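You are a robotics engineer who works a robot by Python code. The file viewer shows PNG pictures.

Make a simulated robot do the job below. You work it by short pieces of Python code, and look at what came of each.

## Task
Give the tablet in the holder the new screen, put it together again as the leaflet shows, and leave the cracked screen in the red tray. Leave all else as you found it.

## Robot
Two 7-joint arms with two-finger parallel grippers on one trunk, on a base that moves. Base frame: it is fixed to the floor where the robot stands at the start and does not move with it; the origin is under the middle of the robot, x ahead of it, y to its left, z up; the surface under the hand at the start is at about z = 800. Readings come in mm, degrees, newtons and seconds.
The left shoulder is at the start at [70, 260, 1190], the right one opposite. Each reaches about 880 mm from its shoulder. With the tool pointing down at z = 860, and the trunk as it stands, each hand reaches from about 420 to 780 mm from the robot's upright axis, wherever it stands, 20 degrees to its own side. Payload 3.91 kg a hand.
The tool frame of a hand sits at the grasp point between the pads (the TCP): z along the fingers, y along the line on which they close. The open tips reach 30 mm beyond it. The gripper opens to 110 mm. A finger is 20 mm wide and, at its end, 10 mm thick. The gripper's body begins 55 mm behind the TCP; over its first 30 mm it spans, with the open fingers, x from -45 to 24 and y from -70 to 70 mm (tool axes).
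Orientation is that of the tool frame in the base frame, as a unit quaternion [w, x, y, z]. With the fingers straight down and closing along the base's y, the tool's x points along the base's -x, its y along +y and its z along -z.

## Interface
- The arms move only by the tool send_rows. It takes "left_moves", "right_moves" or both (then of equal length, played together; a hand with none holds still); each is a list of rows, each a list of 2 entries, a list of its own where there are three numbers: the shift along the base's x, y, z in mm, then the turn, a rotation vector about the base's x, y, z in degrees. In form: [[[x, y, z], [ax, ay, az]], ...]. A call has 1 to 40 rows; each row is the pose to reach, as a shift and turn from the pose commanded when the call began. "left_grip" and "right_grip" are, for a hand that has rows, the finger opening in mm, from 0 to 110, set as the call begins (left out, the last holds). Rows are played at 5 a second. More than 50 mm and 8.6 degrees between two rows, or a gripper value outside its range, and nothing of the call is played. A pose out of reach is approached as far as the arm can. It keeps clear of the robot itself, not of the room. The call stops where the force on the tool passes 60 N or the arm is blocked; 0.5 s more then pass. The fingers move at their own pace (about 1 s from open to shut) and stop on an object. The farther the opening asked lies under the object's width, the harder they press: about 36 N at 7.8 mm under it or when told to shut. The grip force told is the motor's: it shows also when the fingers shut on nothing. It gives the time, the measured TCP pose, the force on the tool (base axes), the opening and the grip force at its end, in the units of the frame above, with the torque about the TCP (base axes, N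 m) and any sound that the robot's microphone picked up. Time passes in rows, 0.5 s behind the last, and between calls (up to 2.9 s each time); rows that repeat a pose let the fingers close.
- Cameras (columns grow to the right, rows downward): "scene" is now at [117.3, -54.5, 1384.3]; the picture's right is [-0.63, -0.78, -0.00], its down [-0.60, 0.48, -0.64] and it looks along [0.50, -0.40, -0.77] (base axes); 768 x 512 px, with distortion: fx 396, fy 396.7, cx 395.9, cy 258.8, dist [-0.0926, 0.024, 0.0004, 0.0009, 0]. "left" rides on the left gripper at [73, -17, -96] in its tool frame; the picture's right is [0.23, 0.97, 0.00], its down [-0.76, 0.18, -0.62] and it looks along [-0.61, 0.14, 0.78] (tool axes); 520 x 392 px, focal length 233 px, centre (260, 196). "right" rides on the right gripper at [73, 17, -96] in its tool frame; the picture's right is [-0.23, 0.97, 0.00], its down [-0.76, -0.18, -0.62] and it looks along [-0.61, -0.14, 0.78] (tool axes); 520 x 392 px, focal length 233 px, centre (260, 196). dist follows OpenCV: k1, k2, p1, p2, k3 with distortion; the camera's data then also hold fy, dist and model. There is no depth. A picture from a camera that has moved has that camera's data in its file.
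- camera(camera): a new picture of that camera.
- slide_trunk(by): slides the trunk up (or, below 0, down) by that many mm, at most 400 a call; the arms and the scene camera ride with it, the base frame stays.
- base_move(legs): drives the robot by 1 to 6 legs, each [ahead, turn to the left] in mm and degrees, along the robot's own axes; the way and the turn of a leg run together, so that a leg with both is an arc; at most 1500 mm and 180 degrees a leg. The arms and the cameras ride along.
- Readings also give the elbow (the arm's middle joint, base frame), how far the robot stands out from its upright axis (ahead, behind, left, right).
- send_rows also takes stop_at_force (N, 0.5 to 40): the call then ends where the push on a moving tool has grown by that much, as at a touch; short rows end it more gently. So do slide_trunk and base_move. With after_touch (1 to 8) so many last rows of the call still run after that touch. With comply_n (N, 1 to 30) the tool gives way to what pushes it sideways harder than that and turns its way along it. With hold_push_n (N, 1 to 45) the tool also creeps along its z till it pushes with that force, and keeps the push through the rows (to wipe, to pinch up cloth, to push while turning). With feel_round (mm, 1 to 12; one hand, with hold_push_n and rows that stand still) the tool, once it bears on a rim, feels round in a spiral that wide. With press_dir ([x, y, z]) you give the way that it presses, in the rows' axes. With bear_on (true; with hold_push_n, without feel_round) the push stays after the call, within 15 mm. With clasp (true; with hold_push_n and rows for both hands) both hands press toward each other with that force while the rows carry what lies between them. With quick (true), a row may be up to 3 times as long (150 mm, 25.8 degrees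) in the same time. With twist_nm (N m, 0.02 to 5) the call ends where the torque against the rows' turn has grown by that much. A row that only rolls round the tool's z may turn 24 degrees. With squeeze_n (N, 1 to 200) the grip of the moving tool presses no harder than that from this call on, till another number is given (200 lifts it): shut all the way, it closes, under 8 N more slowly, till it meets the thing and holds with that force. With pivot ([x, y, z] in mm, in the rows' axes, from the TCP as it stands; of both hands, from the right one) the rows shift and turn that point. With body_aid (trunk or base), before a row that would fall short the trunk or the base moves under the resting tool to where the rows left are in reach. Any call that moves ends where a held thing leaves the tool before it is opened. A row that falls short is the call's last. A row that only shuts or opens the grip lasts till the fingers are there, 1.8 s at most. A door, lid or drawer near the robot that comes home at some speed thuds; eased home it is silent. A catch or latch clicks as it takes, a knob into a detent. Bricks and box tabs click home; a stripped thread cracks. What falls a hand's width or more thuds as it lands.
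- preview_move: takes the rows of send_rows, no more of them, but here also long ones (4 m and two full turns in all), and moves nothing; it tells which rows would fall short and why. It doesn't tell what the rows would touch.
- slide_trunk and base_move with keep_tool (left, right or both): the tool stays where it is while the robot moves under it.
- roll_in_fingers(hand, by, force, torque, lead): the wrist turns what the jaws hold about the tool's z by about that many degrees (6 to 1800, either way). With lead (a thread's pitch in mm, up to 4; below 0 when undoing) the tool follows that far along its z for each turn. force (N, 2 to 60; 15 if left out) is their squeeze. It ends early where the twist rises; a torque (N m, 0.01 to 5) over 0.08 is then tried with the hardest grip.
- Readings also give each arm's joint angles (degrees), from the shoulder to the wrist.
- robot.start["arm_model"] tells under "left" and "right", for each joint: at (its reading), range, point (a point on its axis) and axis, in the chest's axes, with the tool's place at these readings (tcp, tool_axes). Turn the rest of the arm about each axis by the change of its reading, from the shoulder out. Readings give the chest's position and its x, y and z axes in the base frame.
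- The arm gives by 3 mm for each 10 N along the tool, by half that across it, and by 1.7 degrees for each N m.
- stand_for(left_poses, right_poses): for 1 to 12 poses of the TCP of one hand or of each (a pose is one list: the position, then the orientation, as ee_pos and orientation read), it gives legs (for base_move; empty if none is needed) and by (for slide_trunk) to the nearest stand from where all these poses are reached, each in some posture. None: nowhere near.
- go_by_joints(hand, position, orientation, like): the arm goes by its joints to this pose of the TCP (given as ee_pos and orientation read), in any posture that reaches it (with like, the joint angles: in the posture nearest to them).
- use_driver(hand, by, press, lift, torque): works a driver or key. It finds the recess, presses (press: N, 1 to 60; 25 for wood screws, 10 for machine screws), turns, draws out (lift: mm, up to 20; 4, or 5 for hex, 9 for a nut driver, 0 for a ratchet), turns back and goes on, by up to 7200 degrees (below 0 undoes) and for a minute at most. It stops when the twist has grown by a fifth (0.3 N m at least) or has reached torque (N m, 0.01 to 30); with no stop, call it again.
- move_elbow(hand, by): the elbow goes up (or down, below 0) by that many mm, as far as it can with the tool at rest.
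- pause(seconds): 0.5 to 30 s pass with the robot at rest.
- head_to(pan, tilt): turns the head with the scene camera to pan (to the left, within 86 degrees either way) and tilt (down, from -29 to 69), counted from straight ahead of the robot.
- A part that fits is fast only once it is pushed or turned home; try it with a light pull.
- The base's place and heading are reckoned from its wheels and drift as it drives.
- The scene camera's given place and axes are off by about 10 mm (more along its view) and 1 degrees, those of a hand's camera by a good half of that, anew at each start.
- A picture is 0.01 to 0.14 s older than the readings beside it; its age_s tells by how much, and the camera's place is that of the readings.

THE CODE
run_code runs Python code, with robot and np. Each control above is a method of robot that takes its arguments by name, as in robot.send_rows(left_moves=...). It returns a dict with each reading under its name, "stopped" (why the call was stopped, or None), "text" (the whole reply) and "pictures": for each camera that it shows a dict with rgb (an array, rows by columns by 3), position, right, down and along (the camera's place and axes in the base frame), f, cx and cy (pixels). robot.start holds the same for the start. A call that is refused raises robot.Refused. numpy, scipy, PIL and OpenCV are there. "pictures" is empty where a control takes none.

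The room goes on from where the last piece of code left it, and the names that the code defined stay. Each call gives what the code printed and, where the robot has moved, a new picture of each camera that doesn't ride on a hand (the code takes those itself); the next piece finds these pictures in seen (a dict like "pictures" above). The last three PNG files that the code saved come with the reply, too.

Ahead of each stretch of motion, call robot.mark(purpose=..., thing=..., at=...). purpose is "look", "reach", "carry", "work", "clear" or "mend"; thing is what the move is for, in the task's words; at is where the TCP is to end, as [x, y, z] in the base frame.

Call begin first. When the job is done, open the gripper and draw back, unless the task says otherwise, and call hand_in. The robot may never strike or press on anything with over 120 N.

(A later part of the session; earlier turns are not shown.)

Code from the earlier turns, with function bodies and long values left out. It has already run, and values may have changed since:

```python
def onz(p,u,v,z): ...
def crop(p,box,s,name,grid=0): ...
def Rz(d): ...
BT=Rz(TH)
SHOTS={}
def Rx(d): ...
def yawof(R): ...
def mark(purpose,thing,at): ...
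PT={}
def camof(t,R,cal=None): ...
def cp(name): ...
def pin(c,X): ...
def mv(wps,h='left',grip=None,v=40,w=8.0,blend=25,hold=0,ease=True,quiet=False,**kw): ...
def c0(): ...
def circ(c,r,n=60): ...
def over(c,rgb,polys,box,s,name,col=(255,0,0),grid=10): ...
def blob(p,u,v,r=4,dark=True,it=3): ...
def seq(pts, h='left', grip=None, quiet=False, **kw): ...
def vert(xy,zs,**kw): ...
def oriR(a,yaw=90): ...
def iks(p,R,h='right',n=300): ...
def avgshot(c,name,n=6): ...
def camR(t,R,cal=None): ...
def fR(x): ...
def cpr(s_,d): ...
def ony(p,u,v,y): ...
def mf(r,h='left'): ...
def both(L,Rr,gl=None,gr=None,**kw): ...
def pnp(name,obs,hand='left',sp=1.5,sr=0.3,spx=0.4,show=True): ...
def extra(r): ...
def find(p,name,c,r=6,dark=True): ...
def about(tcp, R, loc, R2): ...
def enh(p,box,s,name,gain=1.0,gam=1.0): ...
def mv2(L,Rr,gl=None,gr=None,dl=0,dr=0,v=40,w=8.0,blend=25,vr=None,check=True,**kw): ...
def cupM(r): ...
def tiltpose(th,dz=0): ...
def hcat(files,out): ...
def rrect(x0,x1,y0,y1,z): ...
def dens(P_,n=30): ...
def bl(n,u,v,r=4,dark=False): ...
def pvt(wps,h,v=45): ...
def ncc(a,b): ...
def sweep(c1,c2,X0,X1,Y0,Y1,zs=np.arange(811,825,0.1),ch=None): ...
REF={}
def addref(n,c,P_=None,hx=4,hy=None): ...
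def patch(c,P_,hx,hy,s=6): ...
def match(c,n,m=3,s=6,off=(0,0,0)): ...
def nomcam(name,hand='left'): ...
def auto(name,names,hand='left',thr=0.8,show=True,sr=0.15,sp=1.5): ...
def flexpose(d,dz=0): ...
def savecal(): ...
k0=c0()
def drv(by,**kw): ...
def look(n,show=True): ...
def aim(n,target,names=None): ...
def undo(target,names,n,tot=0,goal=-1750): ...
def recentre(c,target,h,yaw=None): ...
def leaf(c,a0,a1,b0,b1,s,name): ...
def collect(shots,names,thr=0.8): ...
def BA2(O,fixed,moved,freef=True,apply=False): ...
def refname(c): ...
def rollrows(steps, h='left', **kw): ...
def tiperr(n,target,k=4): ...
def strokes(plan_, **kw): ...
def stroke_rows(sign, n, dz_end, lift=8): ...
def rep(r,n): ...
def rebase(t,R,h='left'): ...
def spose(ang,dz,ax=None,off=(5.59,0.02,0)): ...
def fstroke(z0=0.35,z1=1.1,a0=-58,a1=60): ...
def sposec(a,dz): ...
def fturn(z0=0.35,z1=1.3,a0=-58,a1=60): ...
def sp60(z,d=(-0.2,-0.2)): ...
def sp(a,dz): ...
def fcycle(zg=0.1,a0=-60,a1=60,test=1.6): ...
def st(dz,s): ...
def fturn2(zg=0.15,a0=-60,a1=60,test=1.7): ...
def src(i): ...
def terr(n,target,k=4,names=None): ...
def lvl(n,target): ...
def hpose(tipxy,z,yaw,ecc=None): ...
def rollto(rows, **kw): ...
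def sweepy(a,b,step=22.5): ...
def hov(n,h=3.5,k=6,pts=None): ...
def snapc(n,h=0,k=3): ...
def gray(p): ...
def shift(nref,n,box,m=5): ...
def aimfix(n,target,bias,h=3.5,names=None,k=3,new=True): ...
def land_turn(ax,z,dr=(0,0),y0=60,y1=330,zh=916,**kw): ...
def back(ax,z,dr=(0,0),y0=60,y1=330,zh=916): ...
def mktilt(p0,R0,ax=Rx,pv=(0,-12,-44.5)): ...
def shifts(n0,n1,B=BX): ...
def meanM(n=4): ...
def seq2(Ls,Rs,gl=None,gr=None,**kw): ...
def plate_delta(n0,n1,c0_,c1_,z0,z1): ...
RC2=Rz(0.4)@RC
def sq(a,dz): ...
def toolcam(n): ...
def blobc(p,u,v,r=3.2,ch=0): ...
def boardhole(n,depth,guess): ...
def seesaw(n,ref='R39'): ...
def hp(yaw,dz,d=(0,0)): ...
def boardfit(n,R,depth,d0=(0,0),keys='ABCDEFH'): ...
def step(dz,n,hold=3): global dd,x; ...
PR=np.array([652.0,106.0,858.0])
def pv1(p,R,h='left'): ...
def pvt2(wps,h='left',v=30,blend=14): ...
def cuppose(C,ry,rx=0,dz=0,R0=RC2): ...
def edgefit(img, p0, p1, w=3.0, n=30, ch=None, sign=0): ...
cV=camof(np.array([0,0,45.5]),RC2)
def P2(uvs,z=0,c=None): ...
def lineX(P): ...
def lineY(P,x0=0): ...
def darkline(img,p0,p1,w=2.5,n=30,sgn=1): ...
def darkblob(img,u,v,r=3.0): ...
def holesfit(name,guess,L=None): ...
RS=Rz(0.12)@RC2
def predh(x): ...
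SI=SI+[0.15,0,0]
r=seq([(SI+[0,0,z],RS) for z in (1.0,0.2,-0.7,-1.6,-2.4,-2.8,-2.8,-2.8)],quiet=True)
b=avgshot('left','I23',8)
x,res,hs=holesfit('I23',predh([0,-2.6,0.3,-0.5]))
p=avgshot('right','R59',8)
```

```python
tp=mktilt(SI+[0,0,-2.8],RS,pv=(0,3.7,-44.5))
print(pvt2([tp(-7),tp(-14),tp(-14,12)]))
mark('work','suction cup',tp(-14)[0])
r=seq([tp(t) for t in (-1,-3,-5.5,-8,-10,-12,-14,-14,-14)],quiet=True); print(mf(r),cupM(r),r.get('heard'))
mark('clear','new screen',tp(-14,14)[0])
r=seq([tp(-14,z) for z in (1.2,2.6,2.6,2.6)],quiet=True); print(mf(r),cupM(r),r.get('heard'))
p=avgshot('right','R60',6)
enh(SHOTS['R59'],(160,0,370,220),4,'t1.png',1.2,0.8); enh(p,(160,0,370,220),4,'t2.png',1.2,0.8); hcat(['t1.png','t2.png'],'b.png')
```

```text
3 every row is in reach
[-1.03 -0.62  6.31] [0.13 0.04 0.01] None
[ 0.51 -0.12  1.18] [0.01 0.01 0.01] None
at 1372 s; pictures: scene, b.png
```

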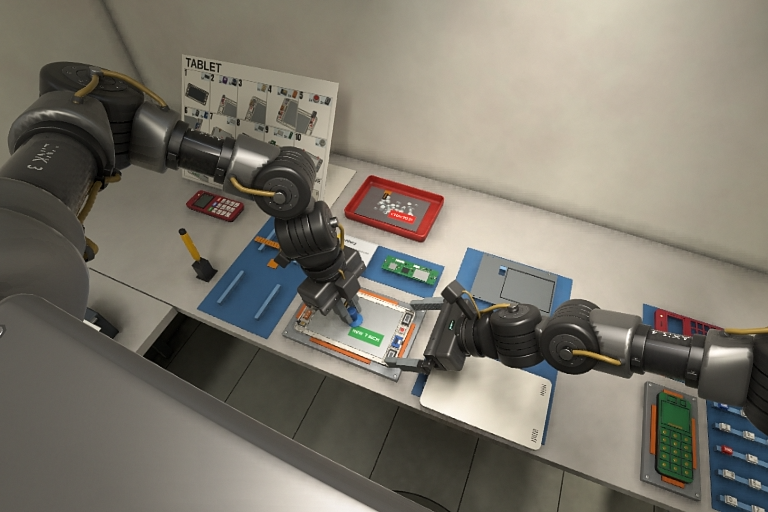

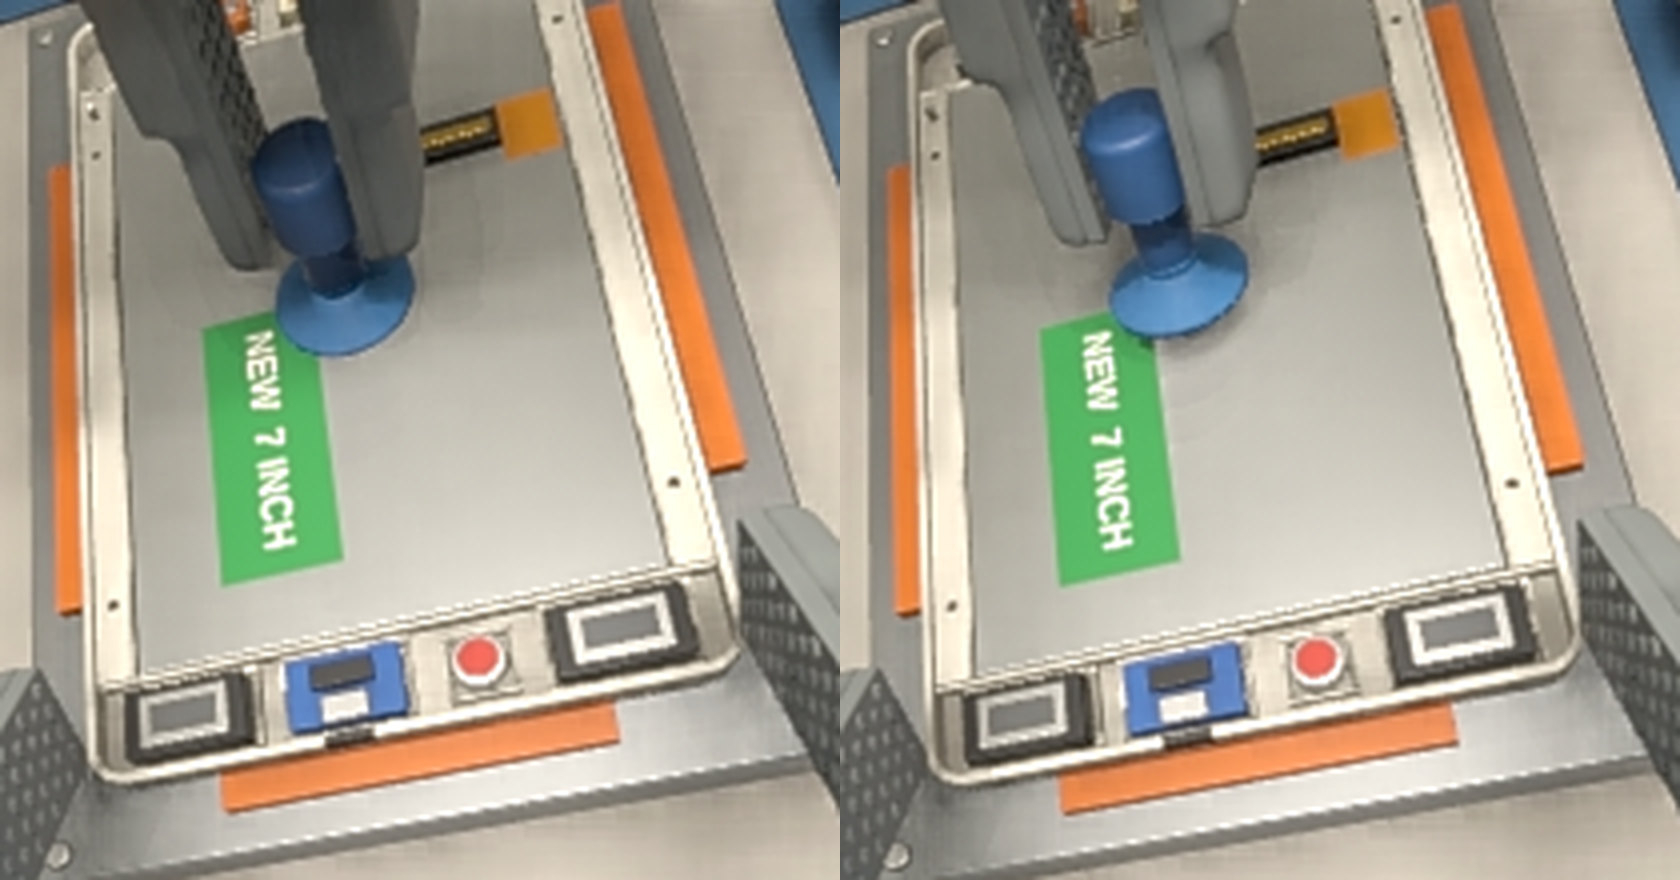

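```python
r=seq([tp(-14,z) for z in (5,9,15)],quiet=True); print(BT.T@np.array(r['left_ft_force']))
mark('reach','mid-plate',PR)
W=[((490,388,895),Rx(-11)@RC2),((575,388,902),Rx(-6)@RC2),((648,335,902),Rx(-3)@RC2),((652,150,890),RC2),(PR+[0,0,16],RC2),(PR+[0,0,6],RC2)]
print(pvt2(W))
r=mv(W,v=34,blend=16,hold=2)
b=avgshot('left','I24',4); crop(b,(120,0,420,240),4,'a.png',10)
p=avgshot('right','R61',10); enh(p,(100,0,430,260),4,'b.png',1.2,0.8)
```

```text
[-0.25 -0.25  0.4 ]
16 every row is in reach
t=1376.5 left T=[652.97 105.19 863.6 ] yaw=257.6 z=[-0.004, 0.001, -1.0] F=[-0.14 -1.2   0.8 ] M=[-0.03, 0.01, 0.01] w=16.4 gf=35.3 q=[78.2, -22.6, -143.7, 20.8, -55.8, 39.0, 51.1] stop=None
   left joints allow a turn about the tool's z of: [230.0, -120.0]
   meas-cmd [ 0.97 -0.81 -0.4 ] [0.05 0.22 0.15]
I24 camTCP-cmd [ 0.57 -0.98 -2.07] [-0.03  0.18  0.07]
at 1377 s; pictures: scene, a.png, b.png
```

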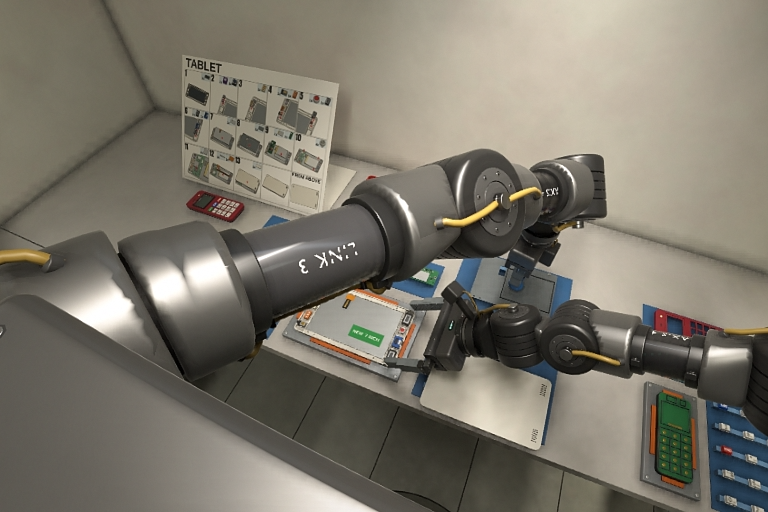

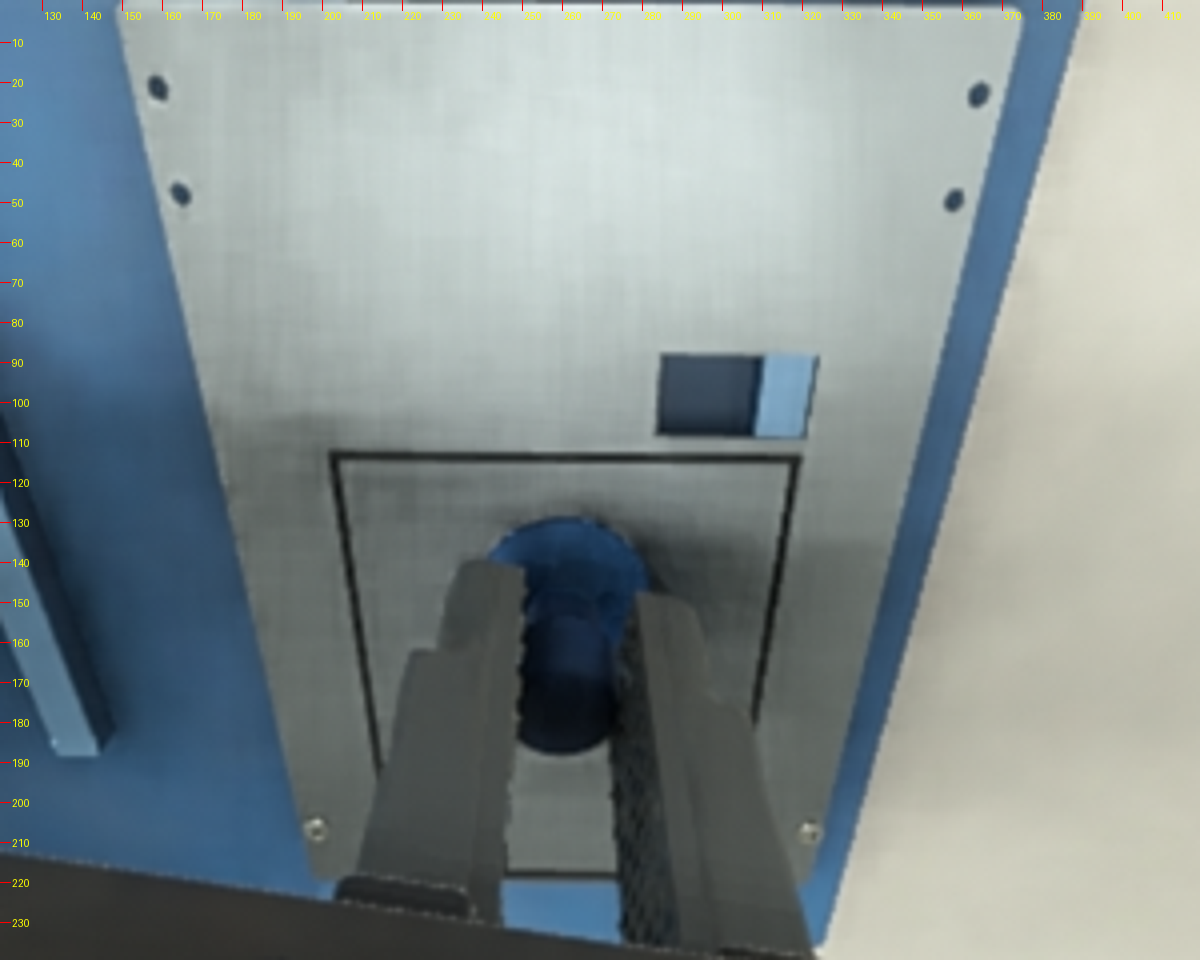

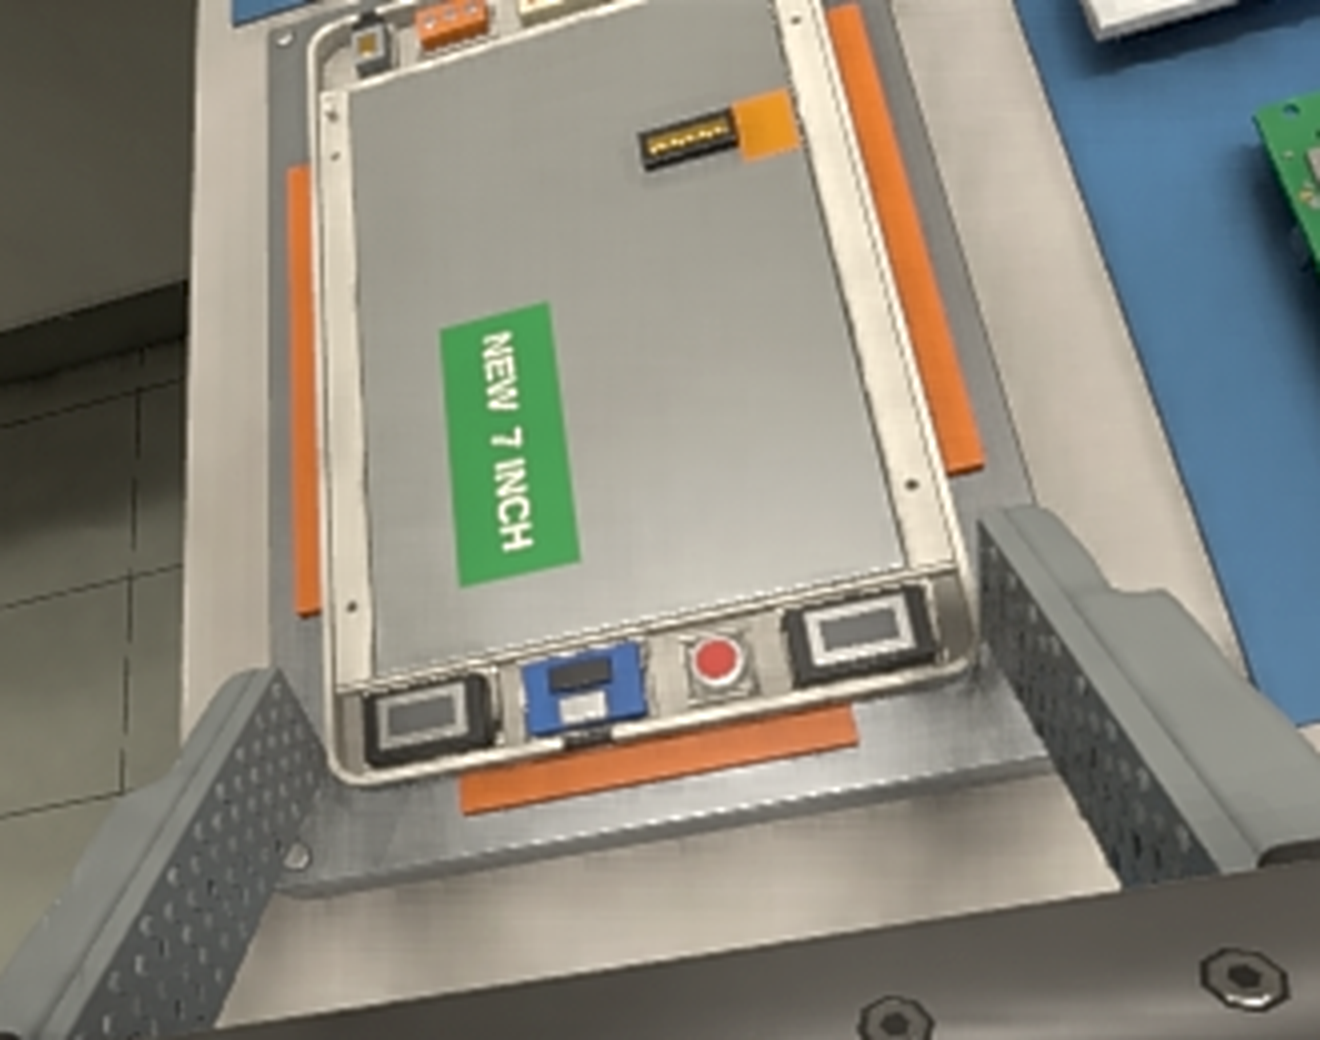

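```python
PR2=PR+[0,1.0,0]
r=seq([(PR2+[0,0,z],RC2) for z in (3.5,1,-0.8,-2.2,-3,-3,-3)],quiet=True); print(mf(r),cupM(r),r.get('heard'))
if mf(r)[2]<5.5:
    dz=-3-(6.5-mf(r)[2])/2.5
    r=seq([(PR2+[0,0,dz],RC2)]*4,quiet=True); print(dz,mf(r),cupM(r),r.get('heard'))
b=avgshot('left','I25',10)
for n in ('I8','I25'):
    im=SHOTS[n]['rgb']
    hs=[darkblob(im,u,v,4.6) for u,v in ((153,25),(365,26.5),(159,52),(358.5,53))]
    Pp=P2(hs,0); print(n,np.round(Pp,2).tolist())
fs=[]
for n in ('H39','I8','I25'):
    for k,box in enumerate(((186,202,206,222),(311,202,331,222))):
        enh(SHOTS[n],box,14,'%s_%d.png'%(n,k),1.1,1.0); fs.append('%s_%d.png'%(n,k))
hcat(fs,'b.png'); crop(b,(120,0,420,240),4,'a.png',10)
```

```text
[0.16 1.57 7.09] [-0.15  0.09 -0.03] None
I25 camTCP-cmd [ 1.89 -1.6   1.26] [0.03 0.06 0.1 ]
I8 [[-55.66, 68.83], [53.96, 68.03], [-55.74, 56.84], [53.82, 55.99]]
I25 [[-55.82, 68.95], [53.2, 67.94], [-55.94, 56.99], [53.05, 55.98]]
at 1378 s; pictures: scene, b.png, a.png
```

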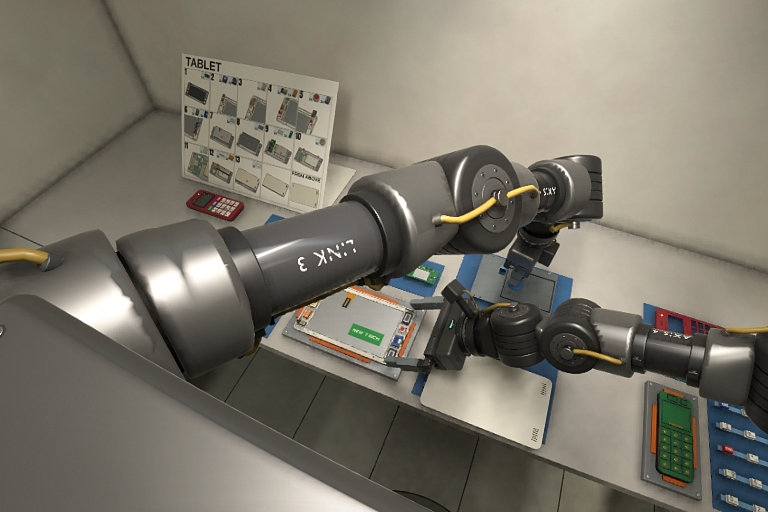

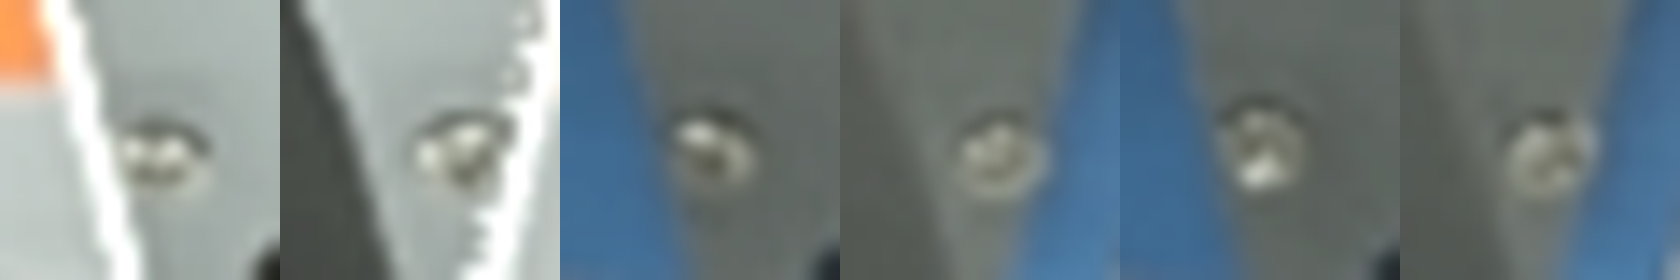

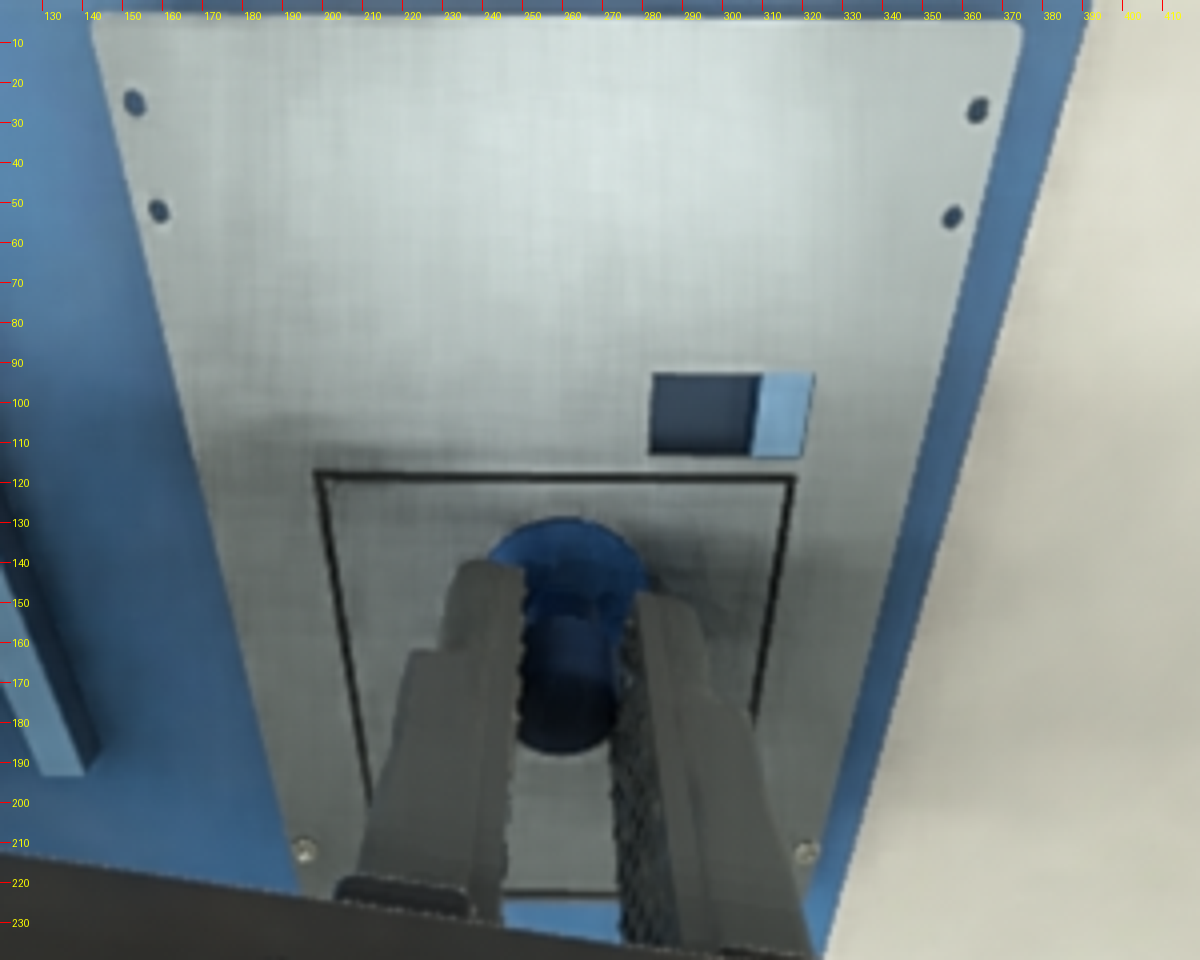

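```python
OT=np.array([458.5,365.8,815.9])
def tabcam(name,x):
    Q=Rz(-x[3]); t=Q@(np.array([0,0,45.5])-x[:3])+OT; R=Q@RC2; c=camof(t,R); c['rgb']=SHOTS[name]['rgb']; c['tcp']=t; c['R']=R; return c
x23,_,_=holesfit('I23',predh([-0.35,-2.5,0.15,-0.5])); c23=tabcam('I23',x23); print(c23['tcp'],SHOTS['I23']['cmd'][0])
x21,_,_=holesfit('I21',predh([-0.5,-2.55,-4.5,-0.5])); c21=tabcam('I21',x21); print(c21['tcp'],SHOTS['I21']['cmd'][0])
ST=[]
for n,(u,v) in dict(sNL=(137.6,44.3),sFL=(386,45.8),sNR=(181.3,207.6),sFR=(338.3,208.2)).items():
    REF.pop(n,None); addref(n,c23,onz(c23,u,v,813.5),2.6,3.5); ST.append(n); print(n,PT[n])
for n in ('I21','I22','I20'):
    c=auto(n,ST,thr=0.7); print(c['tcp'],yawof(c['R']))
print(yawof(c21['R']))
PI_=np.array([459.3,370.2,863.0])
mark('carry','mid-plate',PI_)
r=seq([(PR2+[0,0,z],RC2) for z in (-1,1.5,4,7)],quiet=True)
W=[(PR2+[0,6,22],RC2),((652,170,893),RC2),((652,340,902),RS),((575,388,902),RS),(PI_+[6,5,28],RS),(PI_+[0,1.5,16],RS),(PI_+[0,0,7.5],RS)]
print(pvt2(W))
r=mv(W,v=22,blend=18,hold=3)
b=avgshot('left','I26',10); crop(b,(130,0,390,240),5,'a.png',10)
p=avgshot('right','R62',8); enh(p,(160,0,370,220),5,'b.png',1.2,0.8)
c=auto('I26',ST,thr=0.7); print(c['tcp'],yawof(c['R']))
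```

```text
[458.83 368.33 861.25] [457.4 369.3 859.1]
[458.98 368.36 865.91] [457.7 369.3 866.3]
sNL [390.74 428.24 813.5 ]
sFL [526.69 428.4  813.5 ]
sNR [389.75 307.62 813.5 ]
sFR [527.06 308.04 813.5 ]
I21 true-cmd [ 1.31 -0.9  -0.46  0.09  0.03  0.36] res px {'sNL': [-0.1, 0.3], 'sFL': [0.1, -0.0], 'sNR': [-0.1, -0.1], 'sFR': [0.1, -0.2]}
[459.01 368.4  865.84] 257.87601553874515
I22 true-cmd [ 1.18 -0.96 -0.47  0.06  0.05  0.35] res px {'sNL': [-0.1, 0.2], 'sFL': [0.0, -0.0], 'sNR': [-0.0, -0.0], 'sFR': [0.1, -0.2]}
[458.43 368.34 863.23] 257.87329916711377
I20 true-cmd [ 0.95 -0.8  -0.93  0.05  0.06  0.23] res px {'sNL': [-0.1, 0.1], 'sFL': [0.0, 0.0], 'sNR': [-0.0, 0.0], 'sFR': [0.1, -0.3]}
[458.65 367.9  868.47] 257.3477636727088
257.9298068226351
16 every row is in reach
t=1384.4 left T=[459.61 368.99 871.2 ] yaw=257.6 z=[-0.004, 0.001, -1.0] F=[ 0.2  -0.04 -1.  ] M=[0.01, 0.02, 0.01] w=16.4 gf=35.7 q=[88.2, 35.1, -123.7, 114.1, -58.3, -14.6, 65.1] stop=None
   left joints allow a turn about the tool's z of: [240.0, -110.0]
   meas-cmd [ 0.31 -1.21  0.7 ] [0.05 0.22 0.03]
I26 camTCP-cmd [ 1.55 -1.27 -1.44] [ 0.11  0.17 -0.05]
I26 true-cmd [ 0.57 -0.14 -0.59  0.07  0.08  0.27] res px {'sNL': [-0.0, 0.2], 'sFL': [0.1, -0.2], 'sNR': [0.0, 0.1], 'sFR': [-0.2, -0.2]}
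[459.87 370.06 869.91] 257.7922511533152
at 1384 s; pictures: scene, a.png, b.png
```

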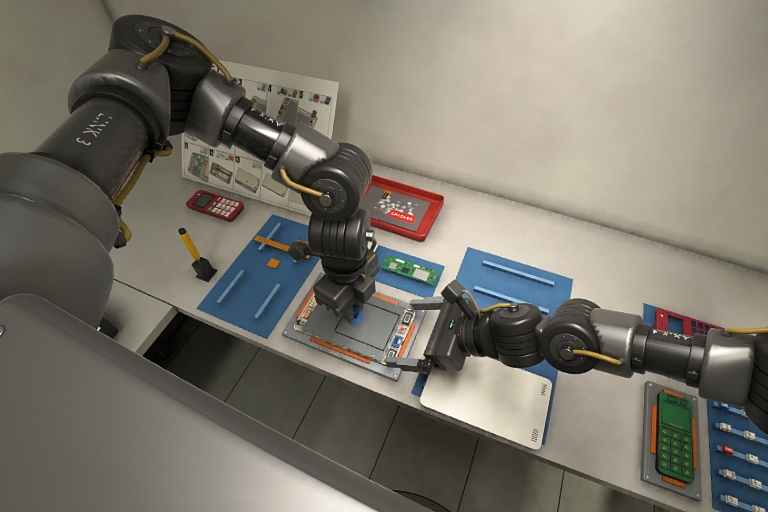

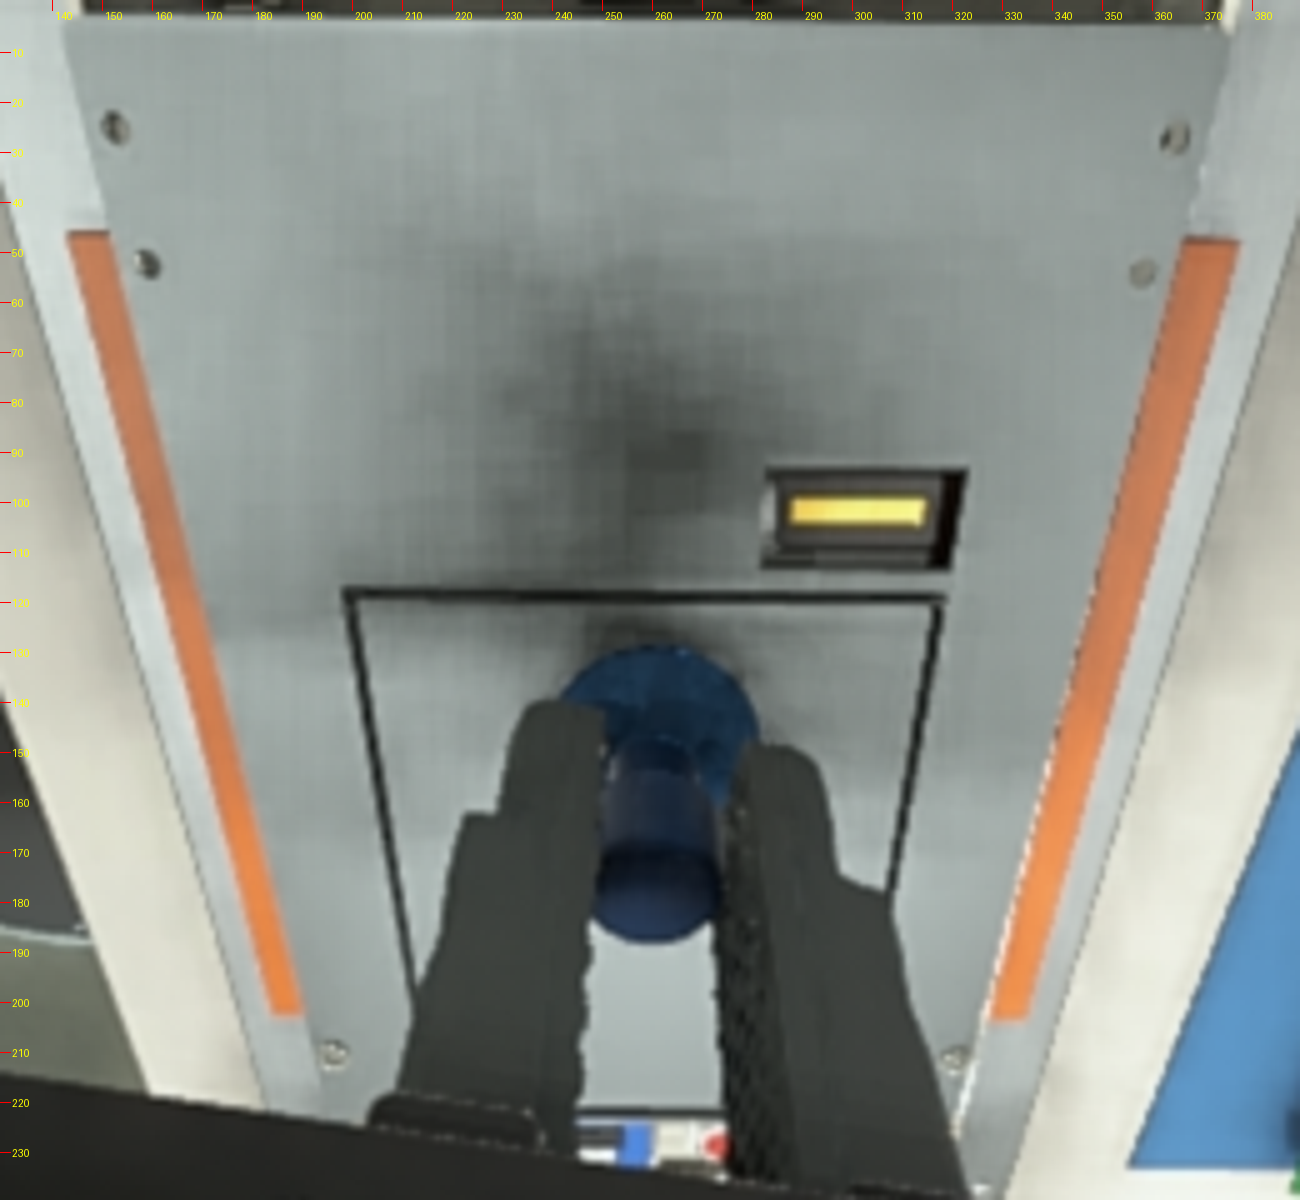

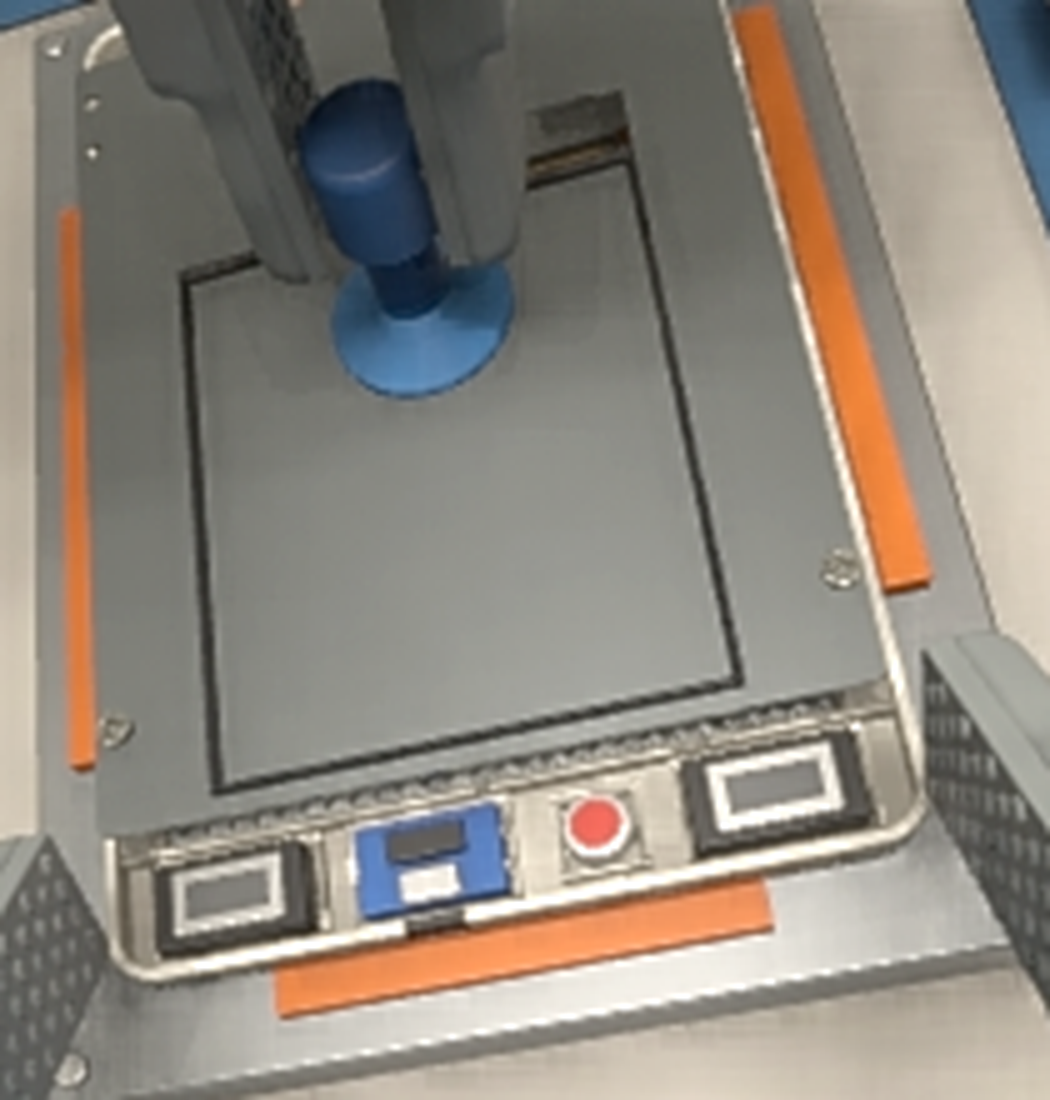

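```python
PB={'rimNL':(194,112,208,126),'rimFL':(310,113,324,127),'slotL':(278,88,286,98),'slotR':(316,88,328,98)}
shifts('I25','I26',PB)
def toTab(c,uvs,zt=45.5):
    # points on the plane zt beyond the TCP (tool frame) -> tablet coordinates
    return np.array([c['tcp']+c['R']@onz(k0,u,v,zt) for u,v in uvs])
im=SHOTS['I25']['rgb']; hs25=[darkblob(im,u,v,4.6) for u,v in ((153,25),(365,26.5),(159,52),(358.5,53))]
print(np.round(toTab(c,hs25,45.75),2))
print('frame holes L',OT+[-54.72,60,0],OT+[54.72,60,0])
RF_={'holeFR':(322,115,334,127),'spN':(186,172,222,192),'spF':(300,150,336,170),'btn':(272,158,288,172),'hold1':(208,192,222,206),'hold2':(308,172,320,188),'hold3':(338,108,352,122),'hold4':(168,146,178,158),'hold5':(166,4,176,14),'hold6':(300,0,320,10)}
shifts('R59','R61',RF_)
RF2={'hNL':(180,33,188,44),'hFL':(295,1,304,10),'hNR':(184,146,193,157)}
shifts('R59','R61',RF2)
```

```text
rimNL          [ 0.  -0.3] 0.97
  rimFL          [0.  0.2] 0.83
  slotL          [0.7 0. ] 0.83
  slotR          [-1.7  0.2] 0.83
[[403.42 438.66 824.31]
 [512.63 438.4  824.17]
 [403.38 426.69 824.3 ]
 [512.56 426.42 824.15]]
frame holes L [403.78 425.8  815.9 ] [513.22 425.8  815.9 ]
  holeFR         [-0.3  0.7] 0.94
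  spN            [-0.3  0.5] 0.96
  spF            [-0.5  0.5] 0.96
  btn            [-0.3  0.5] 0.91
  hold1          [0.  0.5] 0.91
  hold2          [-0.7  0.7] 0.96
  hold3          [0.  0.3] 0.97
  hold4          [-0.3  0.5] 0.89
Traceback (most recent call last):
  File "code315", line 10, in <module>
    shifts('R59','R61',RF_)
    ~~~~~~^^^^^^^^^^^^^^^^^
  File "code242", line 10, in shifts
    s_,v=shift(n0,n1,box,m=6); print('  %-14s'%nm,np.round(s_,1),round(v,2))
         ~~~~~^^^^^^^^^^^^^^^
  File "code219", line 7, in shift
    T=up(A[y0:y1,x0:x1]); S=up(B[y0-m:y1+m,x0-m:x1+m])
                            ~~^^^^^^^^^^^^^^^^^^^^^^^^
  File "code219", line 6, in <lambda>
    up=lambda I: cv2.resize(I,None,fx=s,fy=s,interpolation=cv2.INTER_CUBIC)
                 ~~~~~~~~~~^^^^^^^^^^^^^^^^^^^^^^^^^^^^^^^^^^^^^^^^^^^^^^^^
cv2.error: OpenCV(4.12.0) /io/opencv/modules/imgproc/src/resize.cpp:4208: error: (-215:Assertion failed) !ssize.empty() in function 'resize'
at 1384 s; pictures: none, as the robot has not moved
```

```python
RP=Rz(0.12)@RS
PI_=PI_+[0.6,-0.75,0]
r=seq([(PI_+[0,0,z],RP) for z in (6.4,5.3,4.5,4.5,4.5)],quiet=True); print(mf(r))
b=avgshot('left','I27',8); c=auto('I27',ST,thr=0.7); print(np.round(toTab(c,hs25,46.0),2)); shifts('I26','I27',PB)
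crop(b,(130,0,390,240),5,'a.png',10)
```

```text
[-0.2  -0.11 -0.99]
I27 camTCP-cmd [ 1.53 -2.17 -1.68] [ 0.06  0.22 -0.2 ]
I27 true-cmd [ 1.   -0.53 -1.02  0.12  0.05  0.15] res px {'sNL': [-0.1, 0.2], 'sFL': [0.1, 0.0], 'sNR': [-0.1, -0.1], 'sFR': [0.0, -0.4]}
[[404.38 437.55 820.68]
 [513.77 437.3  820.58]
 [404.34 425.56 820.65]
 [513.71 425.29 820.55]]
  rimNL          [0. 0.] 1.0
  rimFL          [0. 0.] 0.99
  slotL          [-0.3  0. ] 0.88
  slotR          [ 0.2 -0.2] 0.99
at 1386 s; pictures: scene, a.png
```

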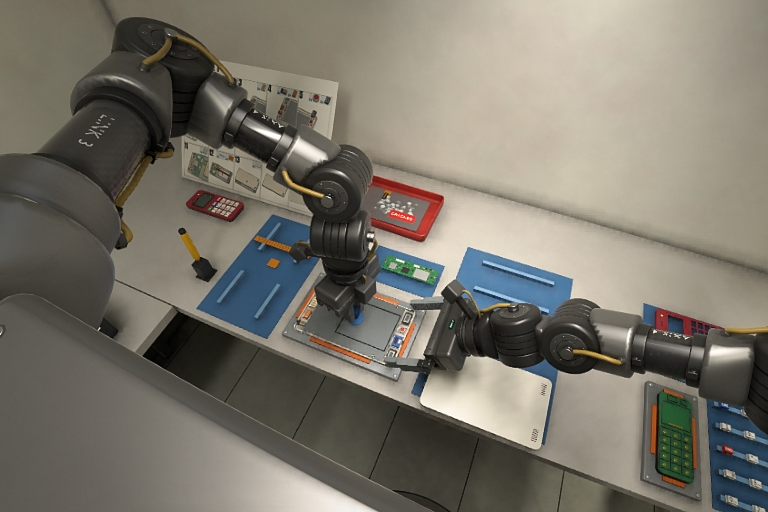

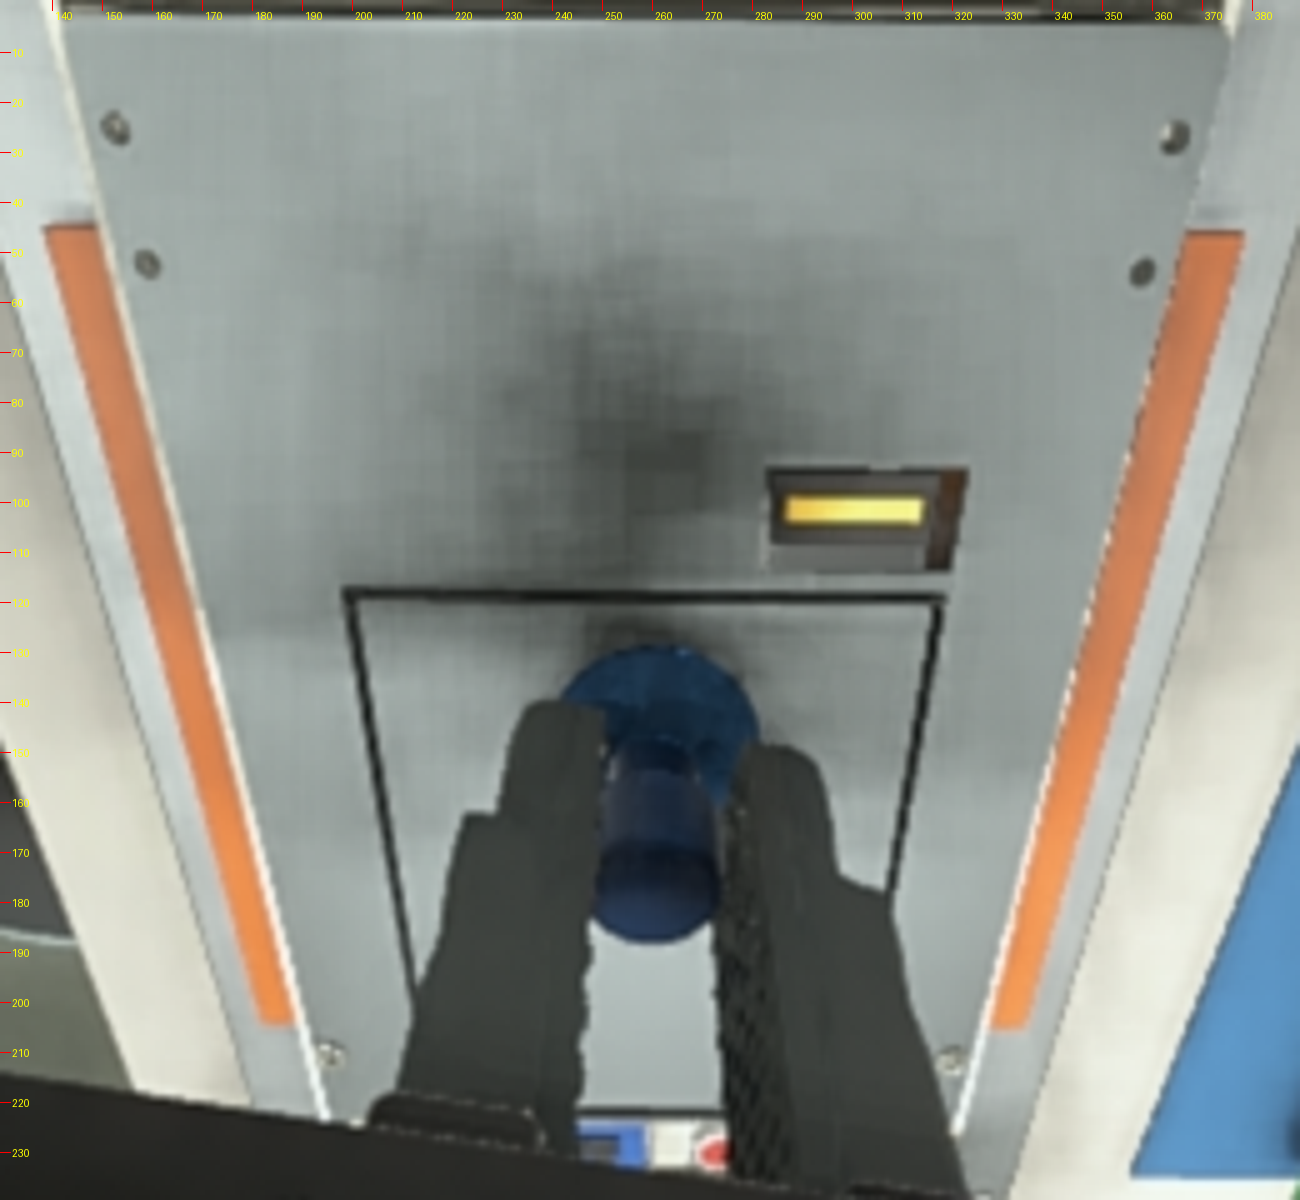

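```python
RP=Rz(0.08)@RP
PI_=PI_+[-0.4,0.3,0]
r=seq([(PI_+[0,0,z],RP) for z in (4.4,4.1,4.1,4.1)],quiet=True); print(mf(r))
b=avgshot('left','I28',8); c=auto('I28',ST,thr=0.7); print(np.round(toTab(c,hs25,46.0),2)); shifts('I26','I28',{**PB,'NR':(191,205,201,216),'FR':(317,206,324,217)})
crop(b,(130,0,390,240),5,'a.png',10)
p=avgshot('right','R63',8); enh(p,(160,0,370,220),5,'b.png',1.2,0.8)
```

```text
[-0.35  0.58 -0.16]
I28 camTCP-cmd [ 1.97 -2.49 -1.17] [ 0.05  0.2  -0.27]
I28 true-cmd [ 1.53 -0.81 -0.48  0.14  0.06  0.09] res px {'sNL': [-0.1, 0.2], 'sFL': [0.2, 0.0], 'sNR': [-0.1, -0.0], 'sFR': [-0.0, -0.4]}
[[404.48 437.56 820.85]
 [513.87 437.35 820.74]
 [404.44 425.57 820.82]
 [513.8  425.34 820.71]]
  rimNL          [0. 0.] 1.0
  rimFL          [0. 0.] 0.99
  slotL          [-0.3  0. ] 0.85
  slotR          [0.2 0. ] 0.98
  NR             [0.3 0. ] 0.72
  FR             [0. 0.] 0.87
at 1386 s; pictures: scene, a.png, b.png
```

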